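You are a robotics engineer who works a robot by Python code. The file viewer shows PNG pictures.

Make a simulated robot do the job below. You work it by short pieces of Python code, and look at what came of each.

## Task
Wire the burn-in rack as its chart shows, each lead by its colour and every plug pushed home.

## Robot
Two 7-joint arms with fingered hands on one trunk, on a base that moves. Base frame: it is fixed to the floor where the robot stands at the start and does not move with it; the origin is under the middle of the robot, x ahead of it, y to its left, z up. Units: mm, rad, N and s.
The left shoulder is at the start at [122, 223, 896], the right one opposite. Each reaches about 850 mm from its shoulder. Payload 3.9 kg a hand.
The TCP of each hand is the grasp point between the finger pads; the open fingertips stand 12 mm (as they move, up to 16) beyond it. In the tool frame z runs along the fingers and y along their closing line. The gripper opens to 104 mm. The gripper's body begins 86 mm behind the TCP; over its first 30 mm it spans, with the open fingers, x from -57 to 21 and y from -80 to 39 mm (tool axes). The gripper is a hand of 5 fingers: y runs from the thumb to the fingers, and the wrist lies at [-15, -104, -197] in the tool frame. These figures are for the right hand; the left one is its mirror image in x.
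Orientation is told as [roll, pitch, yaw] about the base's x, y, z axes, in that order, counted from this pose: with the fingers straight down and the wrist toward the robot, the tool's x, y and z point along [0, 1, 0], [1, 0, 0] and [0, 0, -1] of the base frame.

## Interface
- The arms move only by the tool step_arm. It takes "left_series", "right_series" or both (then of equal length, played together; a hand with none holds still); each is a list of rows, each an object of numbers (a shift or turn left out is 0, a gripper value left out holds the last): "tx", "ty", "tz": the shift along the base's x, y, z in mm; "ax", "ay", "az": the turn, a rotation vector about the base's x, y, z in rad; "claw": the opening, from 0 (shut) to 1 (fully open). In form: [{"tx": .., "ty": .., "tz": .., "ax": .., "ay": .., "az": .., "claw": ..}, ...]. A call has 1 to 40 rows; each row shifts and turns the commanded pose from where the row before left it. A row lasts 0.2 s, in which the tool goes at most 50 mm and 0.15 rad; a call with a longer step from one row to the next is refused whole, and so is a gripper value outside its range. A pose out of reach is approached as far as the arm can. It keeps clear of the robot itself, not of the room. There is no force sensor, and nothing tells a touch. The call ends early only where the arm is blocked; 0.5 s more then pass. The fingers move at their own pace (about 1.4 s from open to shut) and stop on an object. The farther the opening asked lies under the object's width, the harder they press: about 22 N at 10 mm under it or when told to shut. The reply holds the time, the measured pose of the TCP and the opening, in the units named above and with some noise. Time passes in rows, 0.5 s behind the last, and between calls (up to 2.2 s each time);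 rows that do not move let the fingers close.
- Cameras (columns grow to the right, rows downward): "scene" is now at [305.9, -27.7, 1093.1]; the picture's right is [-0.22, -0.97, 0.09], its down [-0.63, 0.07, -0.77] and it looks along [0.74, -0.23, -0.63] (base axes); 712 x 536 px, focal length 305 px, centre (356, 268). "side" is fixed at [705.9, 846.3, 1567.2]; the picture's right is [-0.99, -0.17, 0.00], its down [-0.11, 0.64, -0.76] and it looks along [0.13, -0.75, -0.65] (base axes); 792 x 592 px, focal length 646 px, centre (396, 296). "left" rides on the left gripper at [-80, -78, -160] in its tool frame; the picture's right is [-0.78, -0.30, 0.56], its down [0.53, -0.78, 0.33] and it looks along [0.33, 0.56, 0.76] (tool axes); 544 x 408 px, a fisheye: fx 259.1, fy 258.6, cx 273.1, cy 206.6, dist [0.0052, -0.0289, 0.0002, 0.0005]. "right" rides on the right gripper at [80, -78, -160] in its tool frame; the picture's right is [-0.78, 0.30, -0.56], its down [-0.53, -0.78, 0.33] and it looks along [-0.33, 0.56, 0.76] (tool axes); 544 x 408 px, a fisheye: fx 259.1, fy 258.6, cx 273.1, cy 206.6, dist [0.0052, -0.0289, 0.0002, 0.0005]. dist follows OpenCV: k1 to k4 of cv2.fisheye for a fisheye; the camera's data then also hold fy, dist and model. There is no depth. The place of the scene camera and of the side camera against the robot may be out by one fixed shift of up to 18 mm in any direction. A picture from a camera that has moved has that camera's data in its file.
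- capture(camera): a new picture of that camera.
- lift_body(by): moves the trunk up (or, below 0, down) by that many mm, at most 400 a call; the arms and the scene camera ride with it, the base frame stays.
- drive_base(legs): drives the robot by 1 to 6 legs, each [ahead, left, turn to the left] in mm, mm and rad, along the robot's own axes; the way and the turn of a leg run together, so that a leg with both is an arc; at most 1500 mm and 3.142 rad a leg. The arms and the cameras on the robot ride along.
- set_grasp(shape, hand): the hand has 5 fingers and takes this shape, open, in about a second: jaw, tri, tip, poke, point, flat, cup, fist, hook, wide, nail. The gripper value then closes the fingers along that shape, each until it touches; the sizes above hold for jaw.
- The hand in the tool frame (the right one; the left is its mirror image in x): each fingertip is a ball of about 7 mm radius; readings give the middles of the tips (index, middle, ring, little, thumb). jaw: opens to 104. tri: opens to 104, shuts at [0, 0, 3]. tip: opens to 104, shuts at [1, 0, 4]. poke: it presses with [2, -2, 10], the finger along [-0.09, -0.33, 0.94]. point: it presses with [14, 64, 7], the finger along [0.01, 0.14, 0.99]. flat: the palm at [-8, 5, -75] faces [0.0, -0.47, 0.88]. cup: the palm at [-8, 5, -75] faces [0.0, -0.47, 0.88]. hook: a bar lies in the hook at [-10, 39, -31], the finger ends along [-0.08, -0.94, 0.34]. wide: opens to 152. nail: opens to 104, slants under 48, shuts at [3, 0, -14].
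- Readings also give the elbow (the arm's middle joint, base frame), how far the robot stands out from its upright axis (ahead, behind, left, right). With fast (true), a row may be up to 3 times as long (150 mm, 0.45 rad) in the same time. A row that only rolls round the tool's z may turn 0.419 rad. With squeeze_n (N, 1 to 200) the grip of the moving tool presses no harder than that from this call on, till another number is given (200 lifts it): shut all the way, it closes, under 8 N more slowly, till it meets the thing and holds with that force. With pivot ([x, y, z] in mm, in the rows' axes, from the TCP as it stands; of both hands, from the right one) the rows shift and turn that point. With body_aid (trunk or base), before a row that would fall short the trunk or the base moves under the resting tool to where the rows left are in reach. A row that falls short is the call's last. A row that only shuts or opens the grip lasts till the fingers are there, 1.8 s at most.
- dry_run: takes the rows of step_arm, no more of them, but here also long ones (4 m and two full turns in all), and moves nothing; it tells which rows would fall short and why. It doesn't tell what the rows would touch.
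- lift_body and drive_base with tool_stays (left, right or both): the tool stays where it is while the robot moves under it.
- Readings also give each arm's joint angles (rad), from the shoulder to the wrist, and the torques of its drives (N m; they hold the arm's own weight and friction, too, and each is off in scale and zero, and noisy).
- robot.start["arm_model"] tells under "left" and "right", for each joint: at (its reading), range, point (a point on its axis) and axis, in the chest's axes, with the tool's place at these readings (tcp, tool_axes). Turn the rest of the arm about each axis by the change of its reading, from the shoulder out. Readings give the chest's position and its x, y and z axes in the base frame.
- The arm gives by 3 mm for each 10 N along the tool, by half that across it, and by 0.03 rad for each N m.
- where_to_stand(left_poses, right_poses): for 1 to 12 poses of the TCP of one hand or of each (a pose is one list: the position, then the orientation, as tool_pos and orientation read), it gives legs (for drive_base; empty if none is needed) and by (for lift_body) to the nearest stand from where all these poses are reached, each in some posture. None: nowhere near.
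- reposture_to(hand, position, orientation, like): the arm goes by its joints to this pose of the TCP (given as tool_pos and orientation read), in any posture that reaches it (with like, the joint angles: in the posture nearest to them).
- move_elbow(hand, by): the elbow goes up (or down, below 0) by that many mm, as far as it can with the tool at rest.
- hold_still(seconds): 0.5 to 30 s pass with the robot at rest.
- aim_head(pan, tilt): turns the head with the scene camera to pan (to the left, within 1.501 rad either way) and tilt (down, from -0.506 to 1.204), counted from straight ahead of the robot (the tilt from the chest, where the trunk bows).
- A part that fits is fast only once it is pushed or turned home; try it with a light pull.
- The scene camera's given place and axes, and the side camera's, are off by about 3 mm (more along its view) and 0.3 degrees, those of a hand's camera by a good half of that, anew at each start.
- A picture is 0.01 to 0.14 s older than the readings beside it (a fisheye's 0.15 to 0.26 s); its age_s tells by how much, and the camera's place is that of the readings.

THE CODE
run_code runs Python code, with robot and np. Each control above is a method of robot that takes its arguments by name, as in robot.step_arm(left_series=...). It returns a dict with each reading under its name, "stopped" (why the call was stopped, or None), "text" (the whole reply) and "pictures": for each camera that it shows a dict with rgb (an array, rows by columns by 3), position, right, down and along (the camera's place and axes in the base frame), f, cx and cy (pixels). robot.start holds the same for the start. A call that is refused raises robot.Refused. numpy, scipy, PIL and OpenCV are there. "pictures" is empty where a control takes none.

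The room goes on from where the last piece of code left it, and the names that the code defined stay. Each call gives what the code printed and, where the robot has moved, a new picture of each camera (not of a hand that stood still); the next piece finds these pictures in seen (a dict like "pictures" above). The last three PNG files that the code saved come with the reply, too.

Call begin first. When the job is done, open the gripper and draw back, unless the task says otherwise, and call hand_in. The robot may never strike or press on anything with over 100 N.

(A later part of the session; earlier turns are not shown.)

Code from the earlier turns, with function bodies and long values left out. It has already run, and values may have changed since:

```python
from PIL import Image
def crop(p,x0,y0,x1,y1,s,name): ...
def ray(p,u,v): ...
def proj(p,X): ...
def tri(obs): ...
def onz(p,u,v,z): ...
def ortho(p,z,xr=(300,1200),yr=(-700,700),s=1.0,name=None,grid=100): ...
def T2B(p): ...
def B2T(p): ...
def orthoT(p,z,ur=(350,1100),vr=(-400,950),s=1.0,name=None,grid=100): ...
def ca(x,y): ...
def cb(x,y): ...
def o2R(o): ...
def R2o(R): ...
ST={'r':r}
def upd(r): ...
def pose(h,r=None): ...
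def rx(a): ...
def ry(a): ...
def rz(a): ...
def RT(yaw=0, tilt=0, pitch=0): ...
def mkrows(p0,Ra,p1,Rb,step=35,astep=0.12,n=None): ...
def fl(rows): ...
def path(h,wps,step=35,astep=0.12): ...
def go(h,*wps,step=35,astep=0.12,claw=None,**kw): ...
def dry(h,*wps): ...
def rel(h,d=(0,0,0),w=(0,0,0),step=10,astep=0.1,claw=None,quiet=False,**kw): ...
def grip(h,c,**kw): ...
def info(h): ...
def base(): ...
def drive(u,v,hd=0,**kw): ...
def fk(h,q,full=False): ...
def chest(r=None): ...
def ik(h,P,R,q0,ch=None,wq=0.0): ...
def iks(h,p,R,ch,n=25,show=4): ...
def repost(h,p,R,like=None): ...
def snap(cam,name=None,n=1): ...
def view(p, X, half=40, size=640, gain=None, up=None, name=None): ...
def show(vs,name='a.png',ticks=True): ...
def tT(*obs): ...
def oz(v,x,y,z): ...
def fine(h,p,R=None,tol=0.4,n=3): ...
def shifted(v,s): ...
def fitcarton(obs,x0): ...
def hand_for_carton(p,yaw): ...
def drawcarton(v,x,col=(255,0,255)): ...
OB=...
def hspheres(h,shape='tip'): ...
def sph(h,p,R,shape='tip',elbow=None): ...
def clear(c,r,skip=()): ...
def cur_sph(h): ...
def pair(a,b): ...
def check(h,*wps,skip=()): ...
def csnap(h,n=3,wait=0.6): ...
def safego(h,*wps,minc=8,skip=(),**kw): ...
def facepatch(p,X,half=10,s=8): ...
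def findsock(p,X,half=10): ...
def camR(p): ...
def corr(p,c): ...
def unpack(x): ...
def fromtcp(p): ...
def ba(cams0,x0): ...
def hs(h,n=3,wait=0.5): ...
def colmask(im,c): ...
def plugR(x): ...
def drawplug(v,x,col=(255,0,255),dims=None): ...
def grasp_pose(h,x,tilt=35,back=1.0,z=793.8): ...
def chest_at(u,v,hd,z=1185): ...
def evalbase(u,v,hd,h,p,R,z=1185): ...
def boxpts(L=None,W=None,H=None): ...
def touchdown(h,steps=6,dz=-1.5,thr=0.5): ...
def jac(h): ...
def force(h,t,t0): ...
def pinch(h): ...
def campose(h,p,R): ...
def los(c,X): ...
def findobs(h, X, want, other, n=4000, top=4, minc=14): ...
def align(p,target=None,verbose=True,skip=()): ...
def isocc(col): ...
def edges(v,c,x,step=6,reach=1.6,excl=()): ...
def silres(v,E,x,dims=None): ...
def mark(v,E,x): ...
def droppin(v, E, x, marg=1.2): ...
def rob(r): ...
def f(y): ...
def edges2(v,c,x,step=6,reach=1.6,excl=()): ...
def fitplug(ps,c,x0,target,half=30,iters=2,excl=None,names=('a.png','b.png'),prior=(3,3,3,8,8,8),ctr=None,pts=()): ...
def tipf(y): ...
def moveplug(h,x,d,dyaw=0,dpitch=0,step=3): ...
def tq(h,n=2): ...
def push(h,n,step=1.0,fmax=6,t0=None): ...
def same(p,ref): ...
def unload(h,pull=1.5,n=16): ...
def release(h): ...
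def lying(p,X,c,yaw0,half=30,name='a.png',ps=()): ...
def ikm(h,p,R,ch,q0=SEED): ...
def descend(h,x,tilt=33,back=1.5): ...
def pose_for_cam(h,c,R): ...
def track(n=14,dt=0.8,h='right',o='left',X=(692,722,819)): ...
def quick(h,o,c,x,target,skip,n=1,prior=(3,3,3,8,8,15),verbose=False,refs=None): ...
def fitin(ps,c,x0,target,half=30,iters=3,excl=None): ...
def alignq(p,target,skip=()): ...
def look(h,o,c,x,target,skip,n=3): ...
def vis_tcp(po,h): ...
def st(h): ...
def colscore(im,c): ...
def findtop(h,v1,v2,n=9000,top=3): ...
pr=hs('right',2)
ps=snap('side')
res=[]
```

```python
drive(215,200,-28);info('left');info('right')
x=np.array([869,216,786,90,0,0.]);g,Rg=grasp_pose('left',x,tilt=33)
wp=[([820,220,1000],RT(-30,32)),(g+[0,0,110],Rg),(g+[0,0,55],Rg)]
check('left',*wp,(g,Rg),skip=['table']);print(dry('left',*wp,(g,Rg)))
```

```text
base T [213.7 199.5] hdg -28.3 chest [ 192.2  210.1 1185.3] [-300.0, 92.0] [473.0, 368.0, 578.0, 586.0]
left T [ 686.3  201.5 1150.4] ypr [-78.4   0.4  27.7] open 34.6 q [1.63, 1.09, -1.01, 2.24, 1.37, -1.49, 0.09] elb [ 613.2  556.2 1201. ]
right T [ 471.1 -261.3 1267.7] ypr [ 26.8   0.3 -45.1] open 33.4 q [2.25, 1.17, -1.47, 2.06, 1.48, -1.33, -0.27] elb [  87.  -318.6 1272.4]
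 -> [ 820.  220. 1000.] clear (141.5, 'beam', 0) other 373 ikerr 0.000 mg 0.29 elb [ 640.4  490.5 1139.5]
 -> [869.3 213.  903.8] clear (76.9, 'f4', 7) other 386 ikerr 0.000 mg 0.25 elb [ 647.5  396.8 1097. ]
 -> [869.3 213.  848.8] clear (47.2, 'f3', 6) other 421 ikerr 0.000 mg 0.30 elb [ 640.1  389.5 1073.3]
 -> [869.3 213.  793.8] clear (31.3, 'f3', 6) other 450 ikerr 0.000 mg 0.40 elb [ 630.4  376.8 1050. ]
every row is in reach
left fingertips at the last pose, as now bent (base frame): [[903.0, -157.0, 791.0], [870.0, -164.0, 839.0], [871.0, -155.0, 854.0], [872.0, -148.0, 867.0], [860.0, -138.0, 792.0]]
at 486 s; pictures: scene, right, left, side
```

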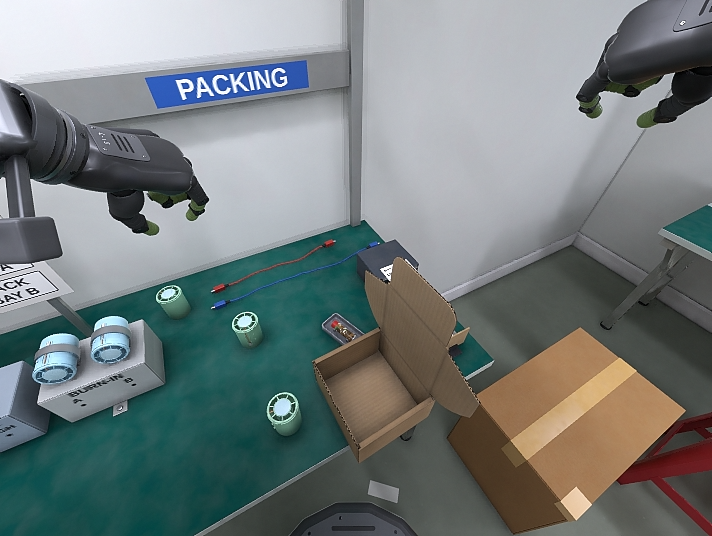

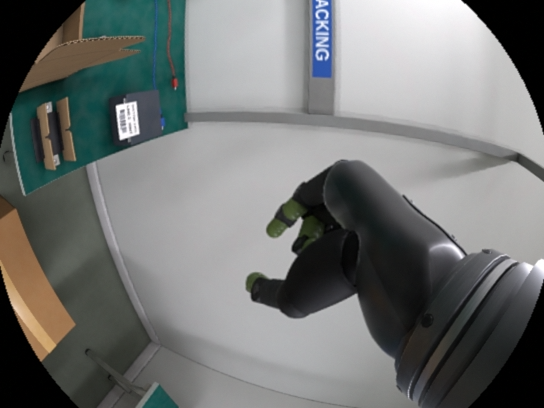

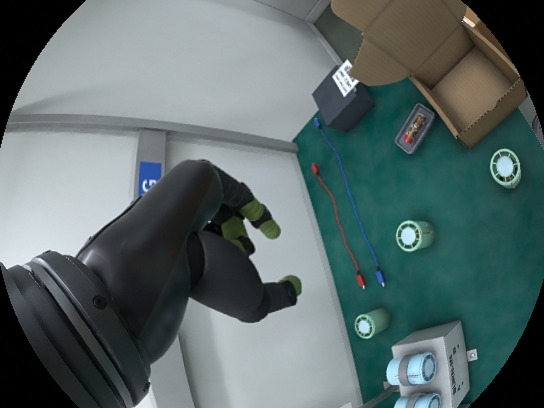

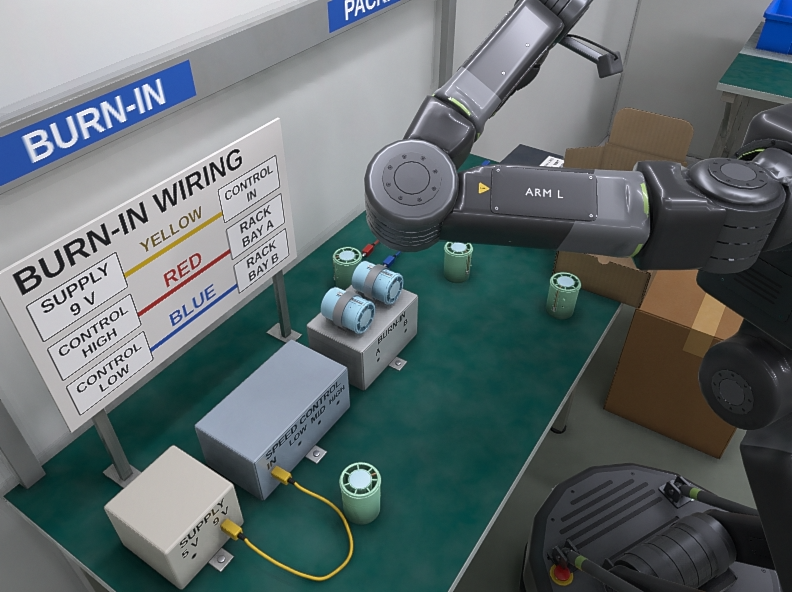

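```python
go('left',wp[0],step=25,claw=0.3);pa=hs('left',2)
go('left',*wp[1:],step=18,astep=0.08);p=hs('left',2)
x=lying(p,x,'b',90,ps=[pa]);print(ST['r']['left_fingertips'])
```

```text
left T [ 818.   220.7 1000.2] ypr [-30.   -0.2  32.3] open 29.3 q [1.38, 0.86, -1.32, 1.9, 0.63, -1.67, 0.69] elb [ 640.6  492.3 1138. ]
left T [869.3 213.2 848.7] ypr [-0.3  0.1 32.9] open 29.3 q [1.19, 0.53, -1.39, 1.26, 0.44, -1.66, 1.03] elb [ 642.   392.6 1070.9]
plug [867.7 220.5 785.1  91.1   1.5  -2.5] n [97, 115] med res 0.16
[[0.1, 22.4, 3.3], [8.5, -4.7, -47.9], [24.7, -7.0, -54.8], [35.7, -7.9, -61.5], [0.8, -23.6, 2.8]]
at 493 s; pictures: scene, left, side, a.png
```

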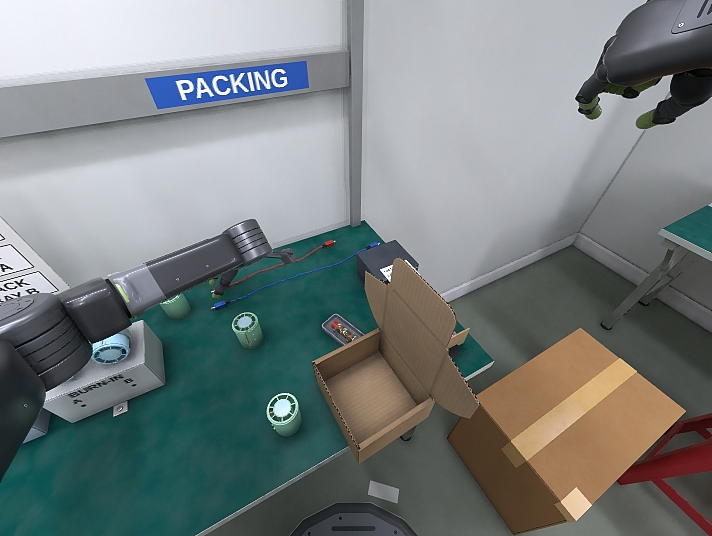

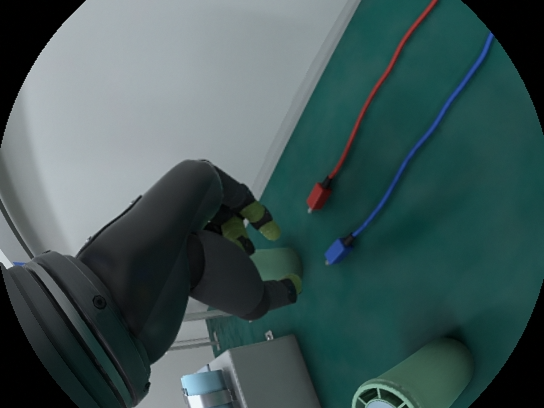

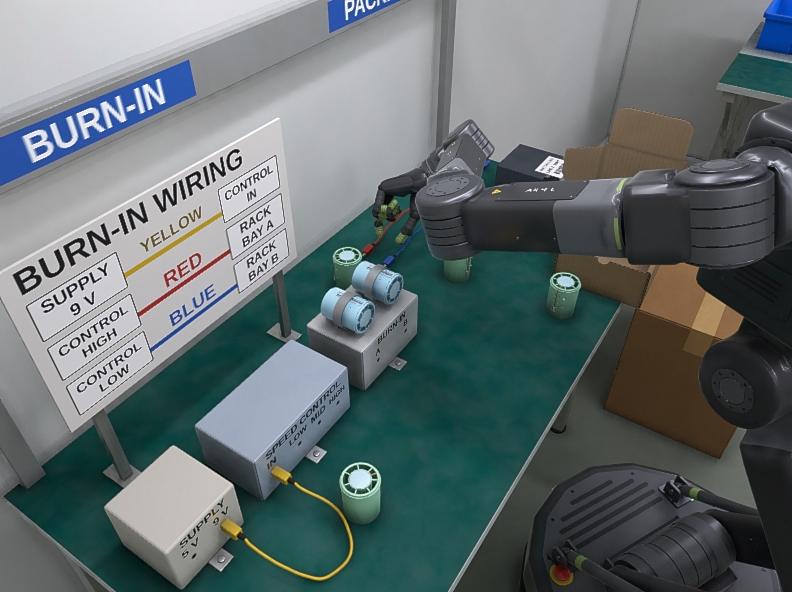

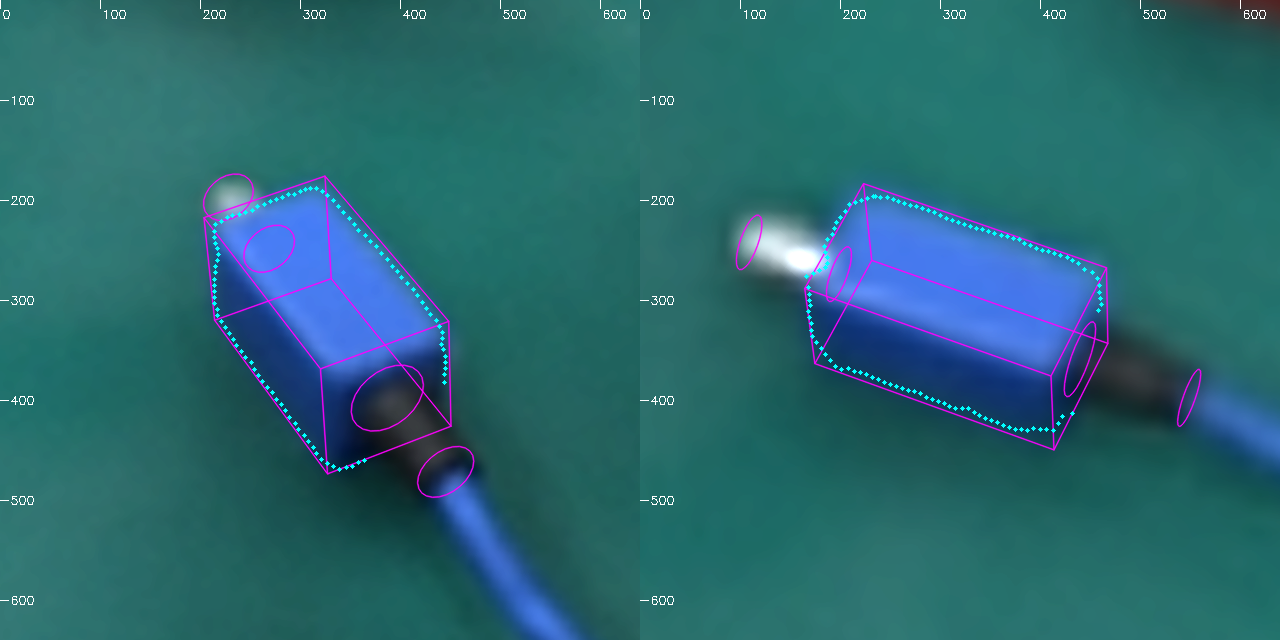

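```python
import inspect
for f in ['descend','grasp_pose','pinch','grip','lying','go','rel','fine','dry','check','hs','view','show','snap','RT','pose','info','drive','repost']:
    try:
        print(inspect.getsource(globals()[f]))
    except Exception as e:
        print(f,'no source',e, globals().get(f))
print(x)
info()
```

```text
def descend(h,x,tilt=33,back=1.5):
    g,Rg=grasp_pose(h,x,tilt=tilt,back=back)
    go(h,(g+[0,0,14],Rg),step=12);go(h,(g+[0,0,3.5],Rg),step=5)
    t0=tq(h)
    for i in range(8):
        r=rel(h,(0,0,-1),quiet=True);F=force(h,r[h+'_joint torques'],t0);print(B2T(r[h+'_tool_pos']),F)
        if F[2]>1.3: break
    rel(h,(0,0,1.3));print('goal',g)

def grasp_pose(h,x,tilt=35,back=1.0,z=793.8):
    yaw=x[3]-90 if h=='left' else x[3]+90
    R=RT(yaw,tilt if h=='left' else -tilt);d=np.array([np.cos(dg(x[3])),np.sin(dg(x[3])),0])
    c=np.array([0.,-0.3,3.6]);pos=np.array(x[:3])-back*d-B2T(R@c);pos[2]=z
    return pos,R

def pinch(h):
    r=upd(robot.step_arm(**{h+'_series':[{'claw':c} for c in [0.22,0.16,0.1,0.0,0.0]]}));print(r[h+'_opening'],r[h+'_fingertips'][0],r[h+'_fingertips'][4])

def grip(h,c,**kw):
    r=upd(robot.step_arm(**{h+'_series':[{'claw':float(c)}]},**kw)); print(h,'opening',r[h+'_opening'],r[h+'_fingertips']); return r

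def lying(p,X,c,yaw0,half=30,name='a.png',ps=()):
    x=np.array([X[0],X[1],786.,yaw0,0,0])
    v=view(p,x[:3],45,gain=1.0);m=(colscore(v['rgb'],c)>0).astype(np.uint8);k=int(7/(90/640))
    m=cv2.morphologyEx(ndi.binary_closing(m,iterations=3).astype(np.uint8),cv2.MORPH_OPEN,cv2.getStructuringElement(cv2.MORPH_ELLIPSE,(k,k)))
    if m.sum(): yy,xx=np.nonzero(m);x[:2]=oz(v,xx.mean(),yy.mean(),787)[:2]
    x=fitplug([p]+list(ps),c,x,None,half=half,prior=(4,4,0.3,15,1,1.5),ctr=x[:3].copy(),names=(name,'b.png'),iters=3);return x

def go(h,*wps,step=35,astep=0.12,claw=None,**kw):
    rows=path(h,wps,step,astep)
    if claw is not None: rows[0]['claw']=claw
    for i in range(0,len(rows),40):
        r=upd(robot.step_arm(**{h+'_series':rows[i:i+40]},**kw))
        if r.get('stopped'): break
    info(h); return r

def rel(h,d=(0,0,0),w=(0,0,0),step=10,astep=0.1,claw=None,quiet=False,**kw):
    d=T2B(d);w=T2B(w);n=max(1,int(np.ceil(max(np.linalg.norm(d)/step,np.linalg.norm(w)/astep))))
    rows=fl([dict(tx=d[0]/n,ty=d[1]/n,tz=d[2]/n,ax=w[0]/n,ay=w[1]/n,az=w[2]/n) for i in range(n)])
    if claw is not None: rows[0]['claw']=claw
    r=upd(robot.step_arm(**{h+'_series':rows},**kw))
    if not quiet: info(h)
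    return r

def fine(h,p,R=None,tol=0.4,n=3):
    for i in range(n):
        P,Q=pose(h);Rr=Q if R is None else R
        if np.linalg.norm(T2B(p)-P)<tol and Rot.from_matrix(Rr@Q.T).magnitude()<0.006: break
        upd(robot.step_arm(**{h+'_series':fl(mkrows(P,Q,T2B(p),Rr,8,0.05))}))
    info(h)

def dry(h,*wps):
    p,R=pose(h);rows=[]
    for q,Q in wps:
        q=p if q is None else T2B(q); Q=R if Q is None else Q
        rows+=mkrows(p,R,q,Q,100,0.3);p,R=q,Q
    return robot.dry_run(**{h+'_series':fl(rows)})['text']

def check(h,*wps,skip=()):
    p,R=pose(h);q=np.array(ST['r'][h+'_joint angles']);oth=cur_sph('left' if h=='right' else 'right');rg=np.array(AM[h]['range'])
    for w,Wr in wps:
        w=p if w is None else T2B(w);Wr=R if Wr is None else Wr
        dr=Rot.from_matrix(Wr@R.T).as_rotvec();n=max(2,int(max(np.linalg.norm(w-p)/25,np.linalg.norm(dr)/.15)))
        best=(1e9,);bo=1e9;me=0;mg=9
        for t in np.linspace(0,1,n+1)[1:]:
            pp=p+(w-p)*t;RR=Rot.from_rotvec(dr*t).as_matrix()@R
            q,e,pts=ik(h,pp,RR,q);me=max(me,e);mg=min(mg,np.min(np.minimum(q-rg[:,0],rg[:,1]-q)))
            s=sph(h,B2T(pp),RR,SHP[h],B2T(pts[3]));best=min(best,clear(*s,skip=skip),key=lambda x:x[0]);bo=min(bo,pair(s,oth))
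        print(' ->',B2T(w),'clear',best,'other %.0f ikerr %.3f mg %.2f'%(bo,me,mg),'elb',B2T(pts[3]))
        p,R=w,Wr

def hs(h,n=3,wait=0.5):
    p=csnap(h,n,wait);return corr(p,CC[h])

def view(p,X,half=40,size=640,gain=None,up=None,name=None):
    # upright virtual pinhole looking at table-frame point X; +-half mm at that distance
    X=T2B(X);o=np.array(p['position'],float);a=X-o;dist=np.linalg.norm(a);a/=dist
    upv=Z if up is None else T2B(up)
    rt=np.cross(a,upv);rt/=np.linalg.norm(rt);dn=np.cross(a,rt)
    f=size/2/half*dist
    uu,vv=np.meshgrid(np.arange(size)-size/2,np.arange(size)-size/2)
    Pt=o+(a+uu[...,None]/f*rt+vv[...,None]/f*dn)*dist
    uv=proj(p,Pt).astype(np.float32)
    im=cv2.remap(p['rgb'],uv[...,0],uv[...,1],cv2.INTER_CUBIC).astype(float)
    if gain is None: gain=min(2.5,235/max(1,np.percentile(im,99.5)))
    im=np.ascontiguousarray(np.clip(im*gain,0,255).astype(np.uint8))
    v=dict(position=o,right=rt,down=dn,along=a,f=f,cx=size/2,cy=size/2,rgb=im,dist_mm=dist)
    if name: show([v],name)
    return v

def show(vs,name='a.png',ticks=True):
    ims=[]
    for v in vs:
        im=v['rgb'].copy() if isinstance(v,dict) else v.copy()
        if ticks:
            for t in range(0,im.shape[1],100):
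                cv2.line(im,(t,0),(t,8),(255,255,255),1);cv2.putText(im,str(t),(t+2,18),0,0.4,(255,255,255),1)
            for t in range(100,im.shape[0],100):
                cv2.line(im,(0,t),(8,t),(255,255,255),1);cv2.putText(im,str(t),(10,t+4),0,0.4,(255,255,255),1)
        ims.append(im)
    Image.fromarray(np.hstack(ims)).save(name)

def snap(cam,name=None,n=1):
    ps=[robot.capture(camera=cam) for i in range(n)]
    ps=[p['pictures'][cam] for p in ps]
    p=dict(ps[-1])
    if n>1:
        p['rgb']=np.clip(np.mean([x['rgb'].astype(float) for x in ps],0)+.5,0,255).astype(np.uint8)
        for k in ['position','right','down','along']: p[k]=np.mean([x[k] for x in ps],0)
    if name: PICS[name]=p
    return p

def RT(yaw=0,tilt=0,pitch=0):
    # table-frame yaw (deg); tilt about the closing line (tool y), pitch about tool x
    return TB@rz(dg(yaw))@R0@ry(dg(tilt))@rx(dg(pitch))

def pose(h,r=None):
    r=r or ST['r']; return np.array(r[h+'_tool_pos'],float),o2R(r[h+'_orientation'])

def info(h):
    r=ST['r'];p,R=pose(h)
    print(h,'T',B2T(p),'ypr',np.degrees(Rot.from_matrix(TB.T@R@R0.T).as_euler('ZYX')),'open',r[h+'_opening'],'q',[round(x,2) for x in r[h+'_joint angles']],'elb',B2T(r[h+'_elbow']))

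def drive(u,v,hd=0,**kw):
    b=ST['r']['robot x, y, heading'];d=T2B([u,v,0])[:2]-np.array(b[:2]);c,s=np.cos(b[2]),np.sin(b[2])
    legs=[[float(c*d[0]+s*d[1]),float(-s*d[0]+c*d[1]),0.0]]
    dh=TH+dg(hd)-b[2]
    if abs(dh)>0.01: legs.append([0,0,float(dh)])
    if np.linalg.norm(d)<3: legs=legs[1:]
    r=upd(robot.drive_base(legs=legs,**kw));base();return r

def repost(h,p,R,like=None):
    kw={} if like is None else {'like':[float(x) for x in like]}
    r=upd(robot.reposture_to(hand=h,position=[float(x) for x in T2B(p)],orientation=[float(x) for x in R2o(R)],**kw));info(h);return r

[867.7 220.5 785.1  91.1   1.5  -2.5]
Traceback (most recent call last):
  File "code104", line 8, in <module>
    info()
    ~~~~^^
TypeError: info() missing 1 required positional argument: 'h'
at 493 s; pictures: none, as the robot has not moved
```

```python
print(OB)
info('left');info('right')
s=snap('side');sc=snap('scene');pl=hs('left')
Image.fromarray(s['rgb']).resize((1584,1184),Image.LANCZOS).save('a.png')
Image.fromarray(sc['rgb']).resize((1424,1072),Image.LANCZOS).save('b.png')
Image.fromarray(pl['rgb']).resize((1088,816),Image.LANCZOS).save('c.png')
```

```text
{'table': ((447, -265, 700), (1025, 945, 780.5)), 'supply': ((718, 783, 780), (830, 897, 866)), 'ctrl': ((718, 548, 780), (830, 750, 866)), 'rack': ((718, 353, 780), (830, 514, 866)), 'rackfans': ((730, 360, 866), (822, 508, 922)), 'chart': ((900, 420, 780), (935, 890, 1260)), 'wall': ((1008, -400, 0), (1100, 1200, 2000)), 'f1': ((574, 656, 780), (626, 708, 850)), 'f2': ((509, 128, 780), (563, 182, 850)), 'f3': ((718, 145, 780), (772, 200, 850)), 'f4': ((870, 280, 780), (925, 335, 850)), 'carton': ((412, -78, 780), (597, 92, 862)), 'lid': ((358, -82, 860), (652, -52, 1078)), 'black': ((705, -255, 780), (830, -125, 870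)), 'tray': ((598, -55, 780), (712, 25, 800)), 'yplug': ((680, 806, 810), (720, 824, 828)), 'yplug2': ((680, 713, 810), (720, 731, 828)), 'beam': ((975, -300, 1150), (1100, 1000, 1500))}
left T [869.2 213.2 848.7] ypr [-0.3  0.1 32.9] open 29.3 q [1.19, 0.53, -1.39, 1.26, 0.44, -1.66, 1.03] elb [ 642.   392.6 1070.9]
right T [ 471.6 -262.6 1267.4] ypr [ 26.6   0.2 -45. ] open 33.4 q [2.25, 1.18, -1.47, 2.06, 1.48, -1.33, -0.27] elb [  87.  -318.6 1272.4]
at 493 s; pictures: scene, side, a.png, b.png, c.png
```

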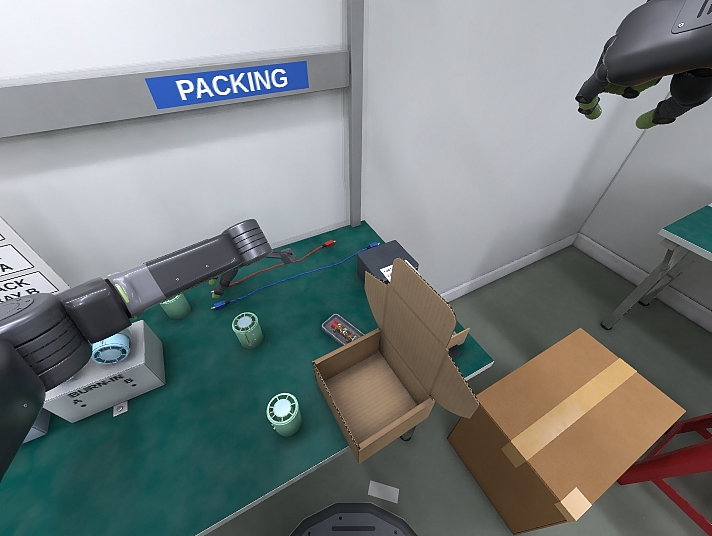

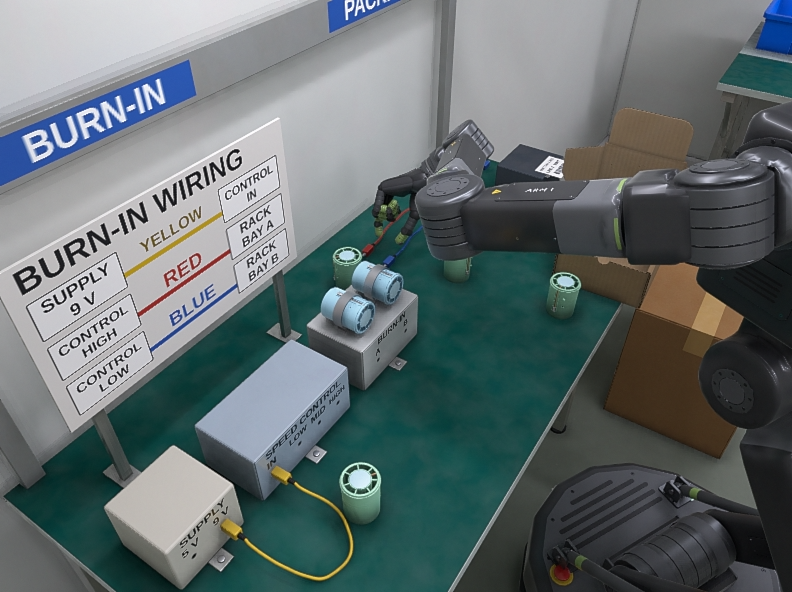

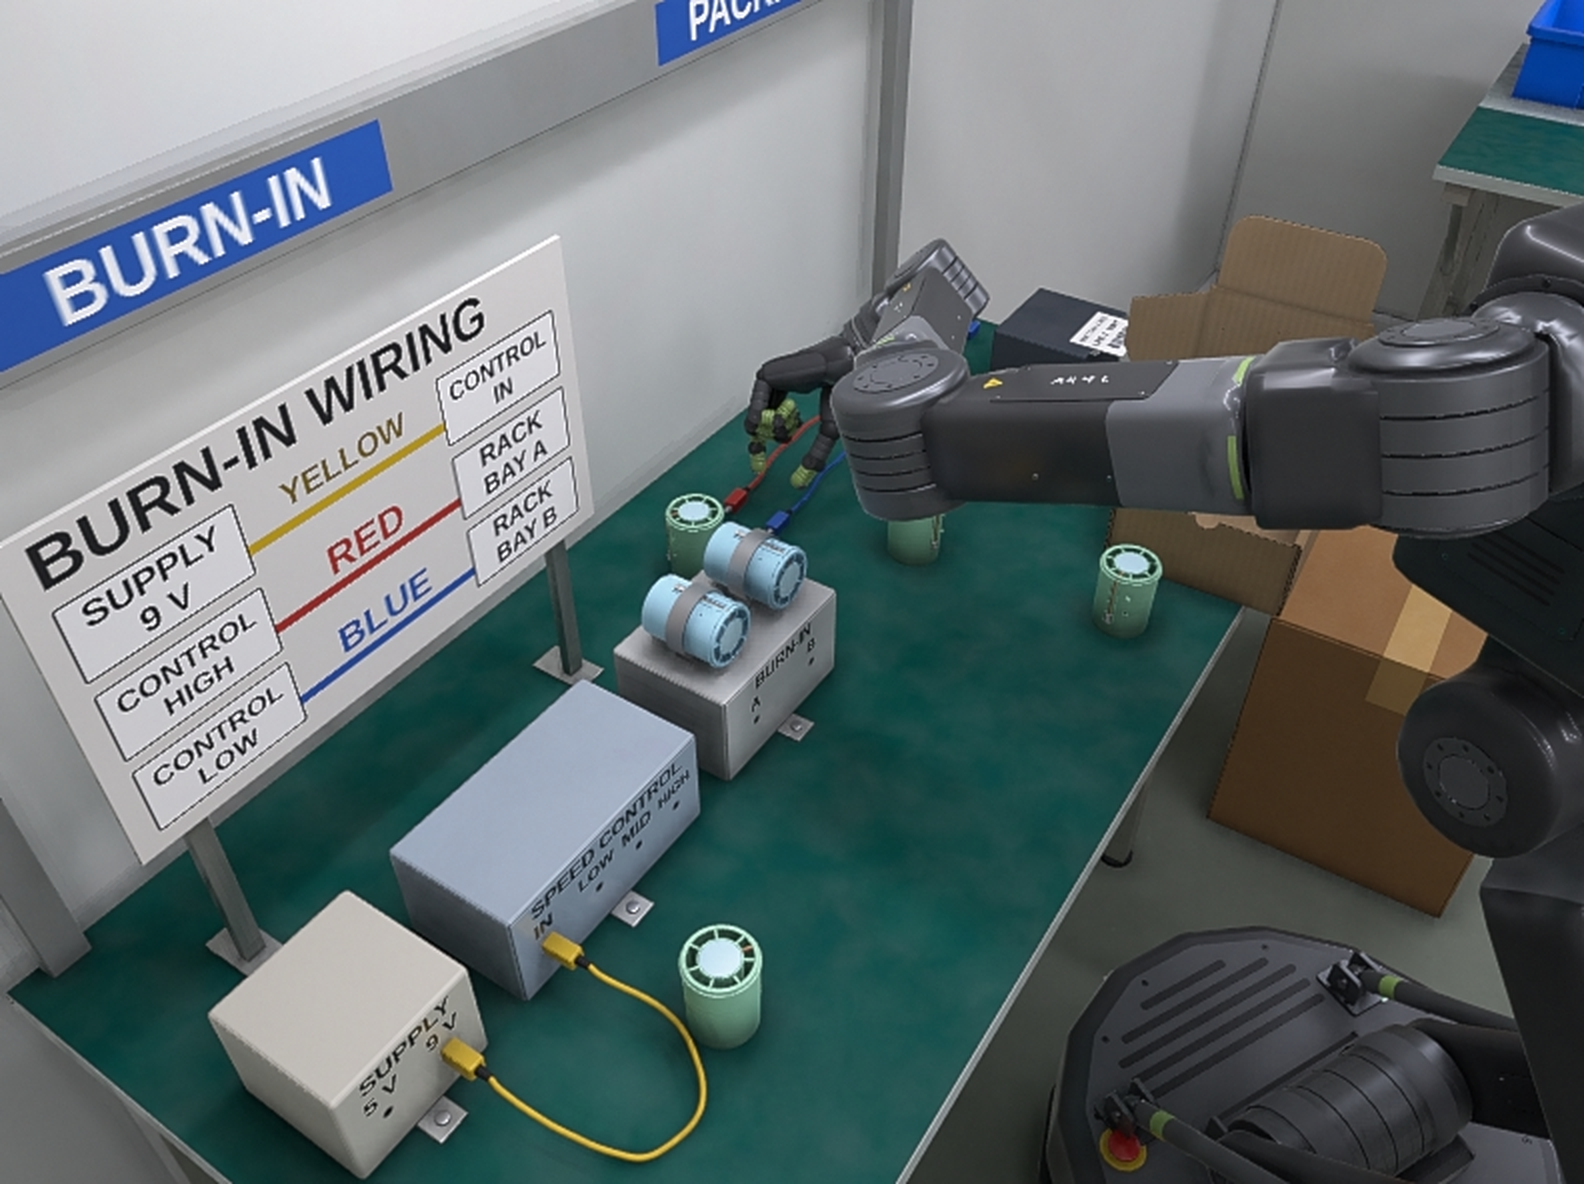

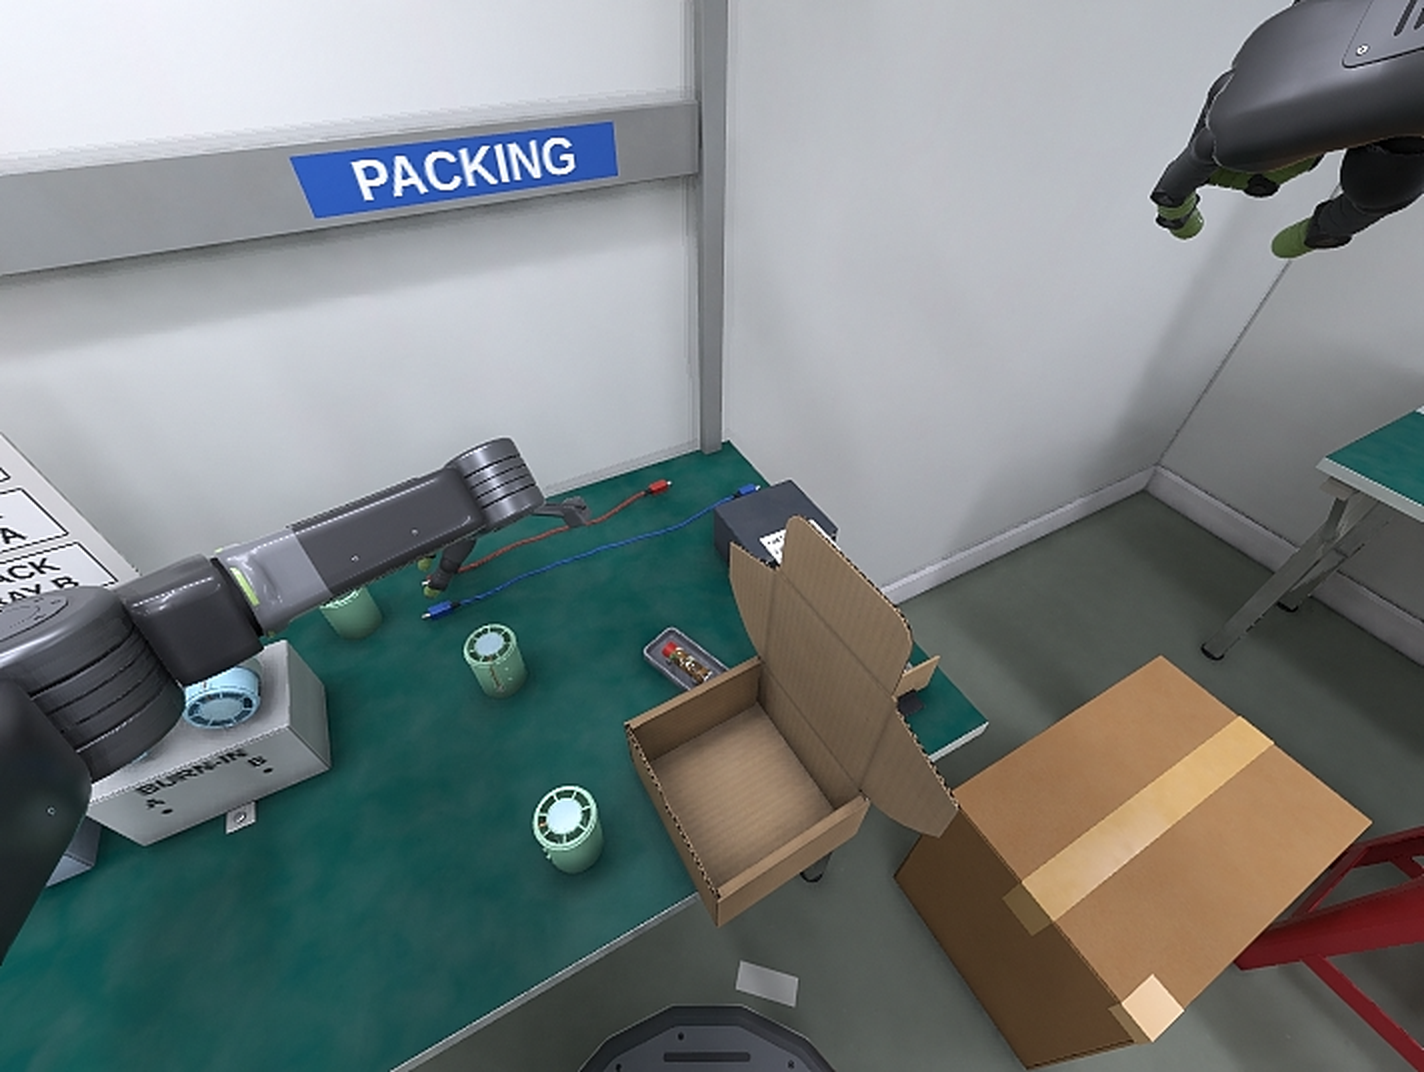

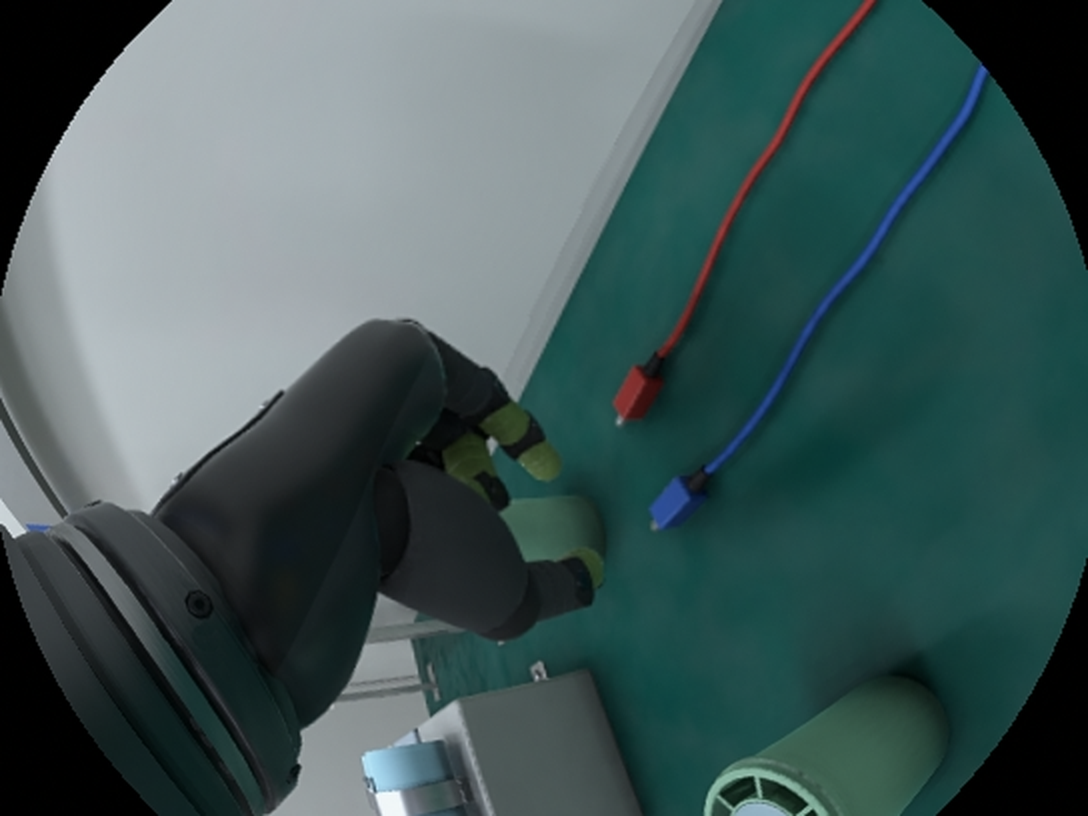

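```python
xb=x.copy()
g,Rg=grasp_pose('left',xb,tilt=33,back=1.5);print(g)
check('left',(g+[0,0,14],Rg),(g+[0,0,3],Rg),skip=('table',))
```

```text
[868.1 217.  793.8]
 -> [868.1 217.  807.8] clear (30.8, 'f3', 6) other 448 ikerr 0.000 mg 0.38 elb [ 633.   382.8 1054.2]
 -> [868.1 217.  796.8] clear (30.7, 'f3', 6) other 463 ikerr 0.000 mg 0.42 elb [ 630.9  379.8 1049.7]
at 493 s; pictures: none, as the robot has not moved
```

```python
go('left',(g+[0,0,16],Rg),step=12)
pl=hs('left')
xb=lying(pl,xb[:2],'b',xb[3])
g,Rg=grasp_pose('left',xb,tilt=33,back=1.5);print(g)
print(ST['r']['left_fingertips'])
```

```text
left T [869.5 217.8 811.5] ypr [ 1.3  0.2 32.9] open 29.3 q [1.15, 0.5, -1.43, 1.19, 0.43, -1.61, 1.08] elb [ 634.2  385.9 1057.3]
plug [867.3 217.7 785.8  90.7   0.1  -1.4] n [91] med res 0.20
[867.6 214.3 793.8]
[[0.1, 22.4, 3.3], [8.5, -4.7, -47.9], [24.7, -7.0, -54.8], [35.7, -7.9, -61.5], [0.8, -23.6, 2.8]]
at 495 s; pictures: scene, left, side, a.png
```

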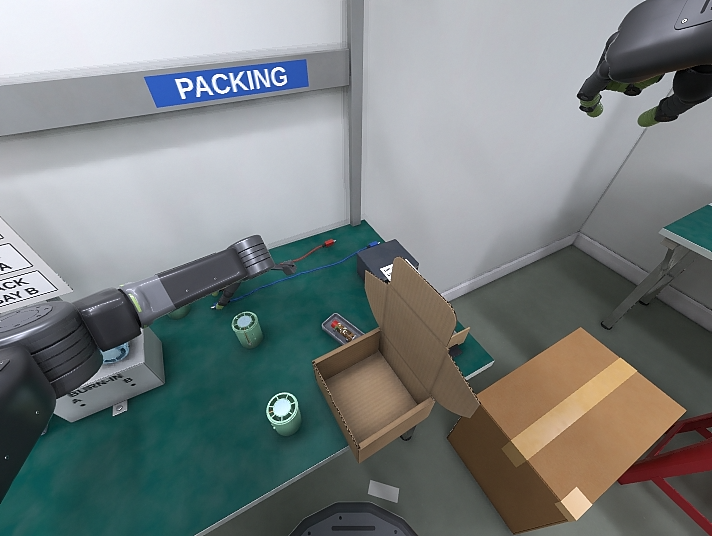

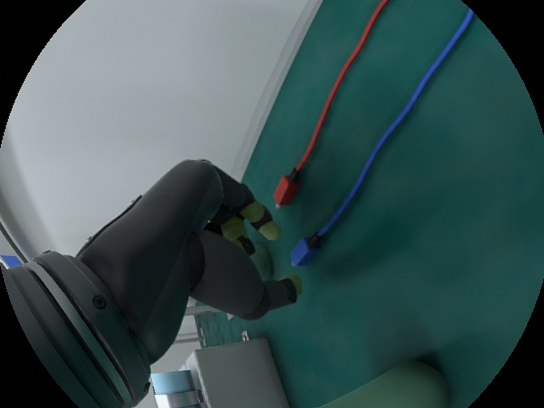

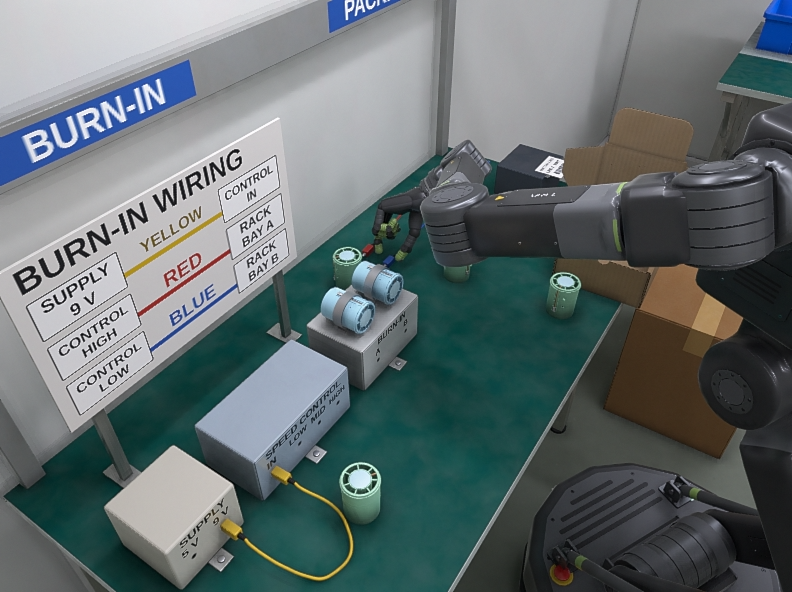

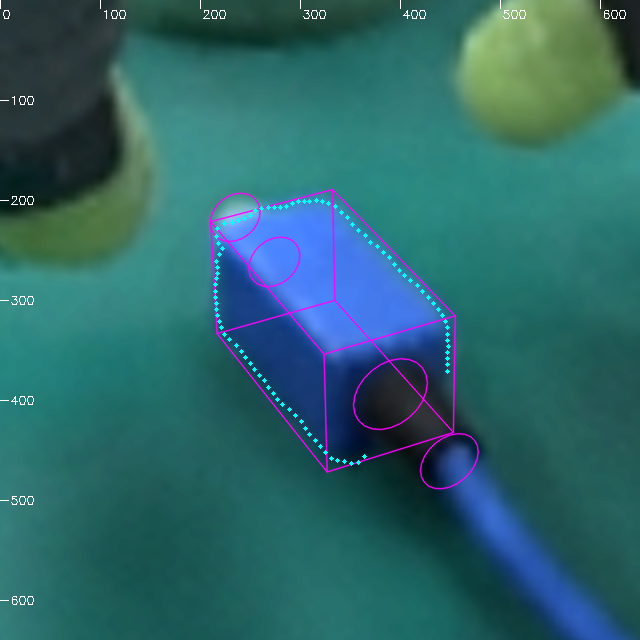

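```python
def descend2(h,x,tilt=33,back=1.5,claw=0.2,sq=15):
    g,Rg=grasp_pose(h,x,tilt=tilt,back=back)
    go(h,(g+[0,0,12],Rg),step=12,claw=claw,squeeze_n=sq);go(h,(g+[0,0,4],Rg),step=5)
    fine(h,g+[0,0,4],Rg,n=1)
    t0=tq(h)
    for i in range(10):
        r=rel(h,(0,0,-1),quiet=True);F=force(h,r[h+'_joint torques'],t0);print(B2T(r[h+'_tool_pos']),F)
        if F[2]>1.2: break
    print('goal',g,r[h+'_fingertips'][0],r[h+'_fingertips'][4]);return t0
pl0=pl
xb[1]=218.8
t0=descend2('left',xb)
pl=hs('left')
xb2=lying(pl,xb[:2],'b',xb[3])
```

```text
left T [864.3 215.2 805.9] ypr [ 0.8 -0.3 32.8] open 22.6 q [1.14, 0.5, -1.43, 1.19, 0.42, -1.6, 1.09] elb [ 635.7  387.  1052.5]
left T [869.  215.1 797.1] ypr [ 0.8  0.1 33.1] open 21.2 q [1.14, 0.48, -1.43, 1.14, 0.42, -1.57, 1.08] elb [ 631.6  378.2 1050.7]
left T [868.3 215.1 797. ] ypr [ 0.7  0.2 33. ] open 21.2 q [1.14, 0.48, -1.43, 1.15, 0.42, -1.58, 1.08] elb [ 632.   382.4 1050.1]
[867.6 216.2 797.5] [-0.5 -0.2  0.5]
[868.6 214.8 794.6] [-0.4 -0.1  0.5]
[867.4 215.5 794.8] [-0.5 -0.1  0.6]
[867.6 215.5 792.9] [-0.5 -0.2  0.6]
[867.3 215.2 790.9] [-0.6 -0.2  0.9]
[867.4 215.1 790.9] [-0.4  0.3  2. ]
goal [867.6 215.3 793.8] [0.2, 16.2, 3.8] [-0.6, -18.1, 2.7]
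plug [866.5 217.  785.9  93.2   0.2  -0.1] n [72] med res 0.23
at 502 s; pictures: scene, left, side, a.png
```

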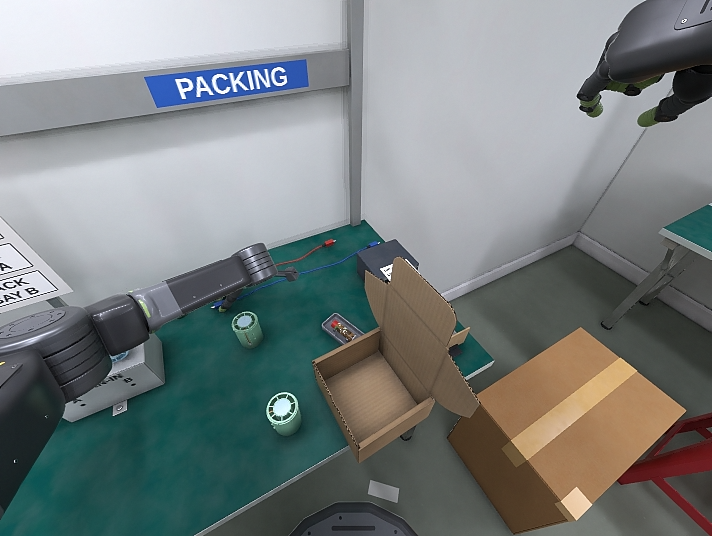

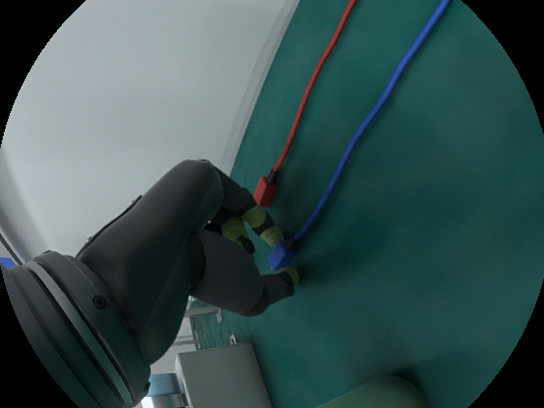

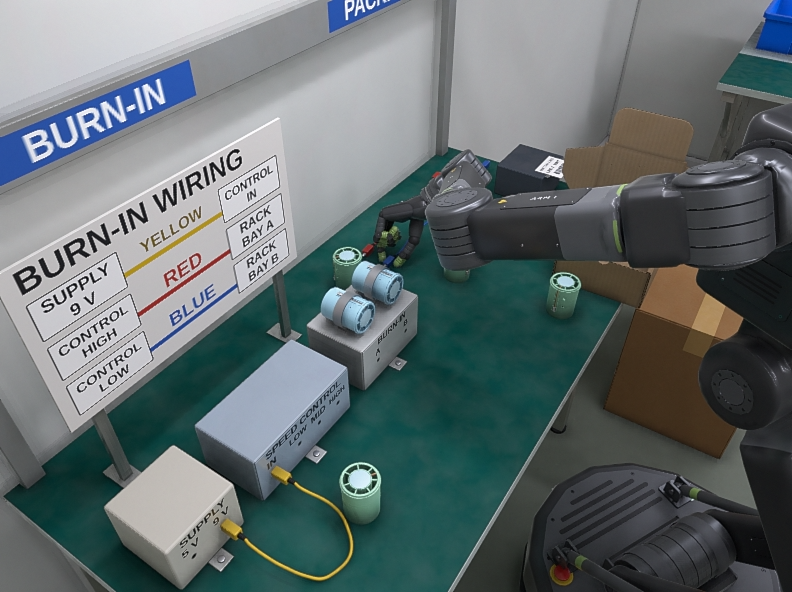

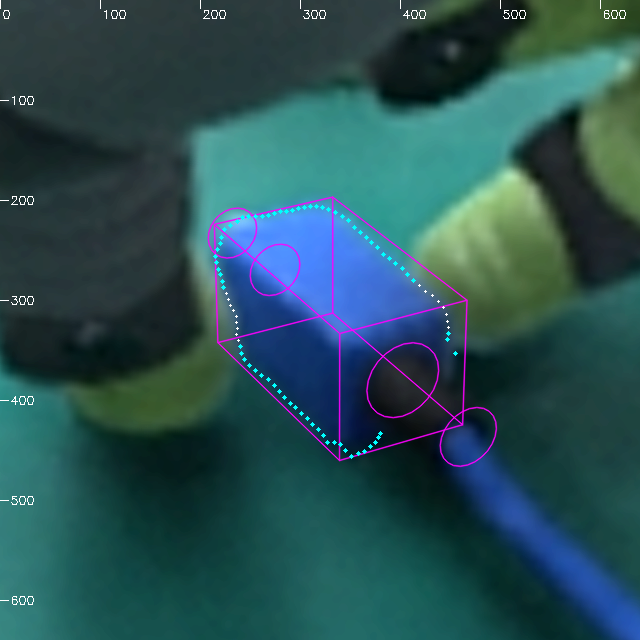

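```python
rel('left',(0,0,0.5),quiet=True)
r=upd(robot.step_arm(left_series=[{'claw':c} for c in [0.16,0.12,0.06,0.0,0.0]],squeeze_n=16))
r=upd(robot.hold_still(seconds=0.6));print(r['left_opening'],r['left_fingertips'][0],r['left_fingertips'][4])
rel('left',(0,-3,15),step=5)
r=ST['r'];print(r['left_opening'],r['left_fingertips'][0],r['left_fingertips'][4])
pl=hs('left')
P,R=pose('left');c=B2T(P+R@np.array([0,-0.3,3.6]))
xh=fitplug([pl],'b',np.r_[c+[0,2,-1],91,0,0],None,prior=(1,3,2,8,8,8))
print('tips centre',c)
```

```text
16.5 [-1.4, 11.0, 3.4] [-0.3, -13.0, 2.2]
left T [867.3 211.4 805.8] ypr [ 0.8  0.2 32.9] open 16.5 q [1.15, 0.48, -1.42, 1.17, 0.42, -1.6, 1.07] elb [ 631.5  380.9 1052.6]
16.5 [-1.4, 11.0, 3.4] [-0.3, -13.0, 2.2]
plug [866.8 216.7 799.7  78.5  -1.6  -1.7] n [71] med res 0.63
tips centre [867.1 213.5 802.7]
at 506 s; pictures: scene, left, side, a.png
```

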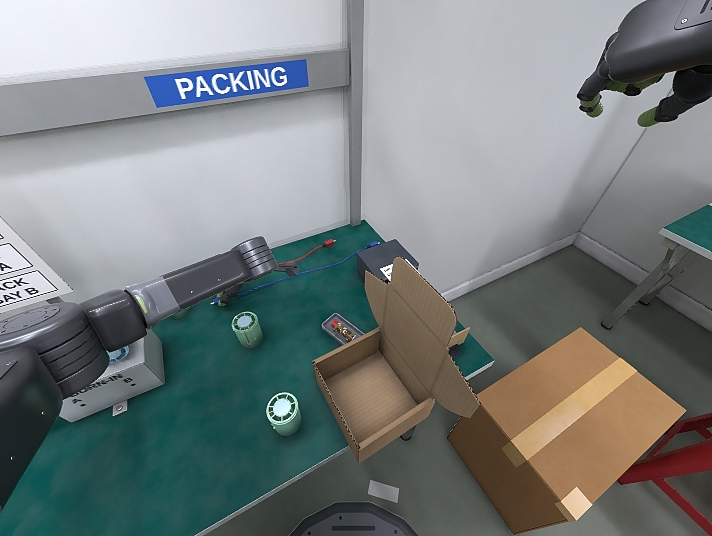

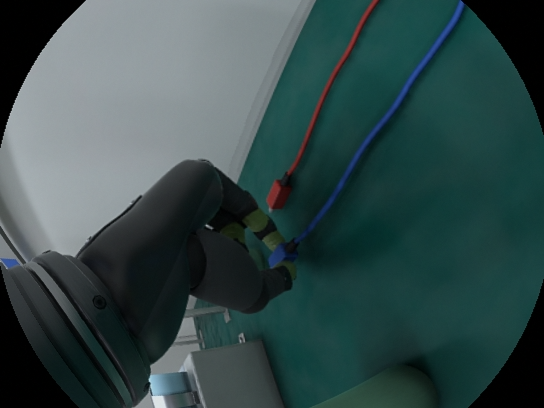

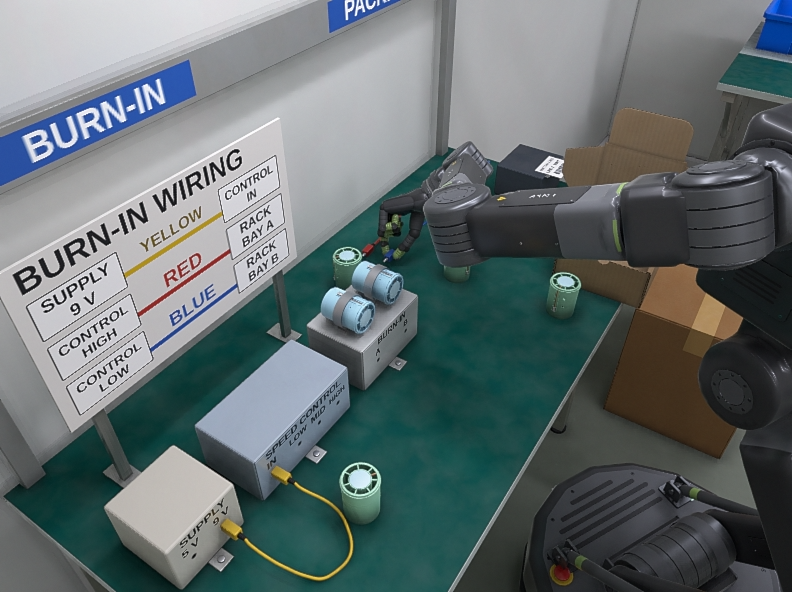

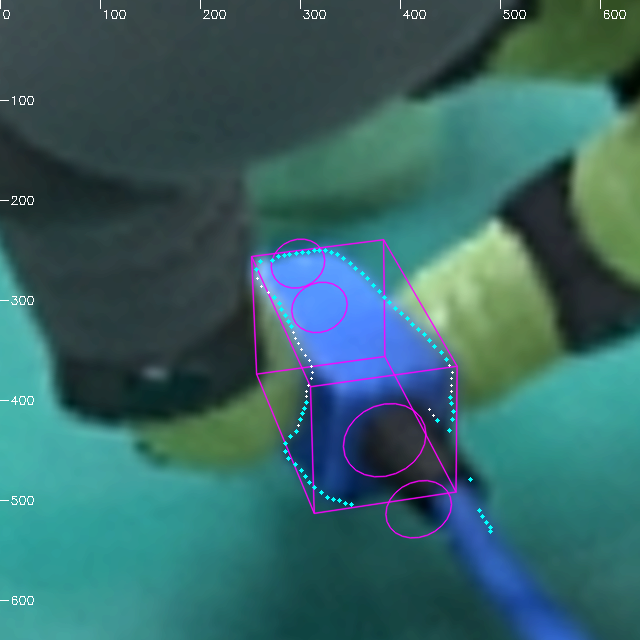

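```python
W=[((862,200,900),RT(0,45)),((855,190,1050),RT(-10,70)),((845,200,1200),RT(-30,90)),((830,220,1330),RT(-45,100)),((790,240,1385),RT(-55,100))]
check('left',*W,skip=('table',))
print(dry('left',*W))
```

```text
-> [862. 200. 900.] clear (36.6, 'f3', 6) other 388 ikerr 0.000 mg 0.16 elb [ 644.4  348.8 1093.8]
 -> [ 855.  190. 1050.] clear (58.5, 'lid', 3) other 300 ikerr 0.000 mg 0.05 elb [ 647.7  310.5 1222. ]
 -> [ 845.  200. 1200.] clear (62.7, 'lid', 3) other 272 ikerr 0.000 mg 0.05 elb [ 626.5  362.4 1324.5]
 -> [ 830.  220. 1330.] clear (106.7, 'beam', 9) other 276 ikerr 0.000 mg 0.13 elb [ 584.8  447.  1383.6]
 -> [ 790.  240. 1385.] clear (147.0, 'beam', 7) other 334 ikerr 0.000 mg 0.34 elb [ 553.5  514.4 1389.6]
every row is in reach
left fingertips at the last pose, as now bent (base frame): [[826.0, -105.0, 1386.0], [763.0, -103.0, 1384.0], [752.0, -104.0, 1399.0], [745.0, -103.0, 1410.0], [820.0, -81.0, 1386.0]]
at 506 s; pictures: scene, side
```

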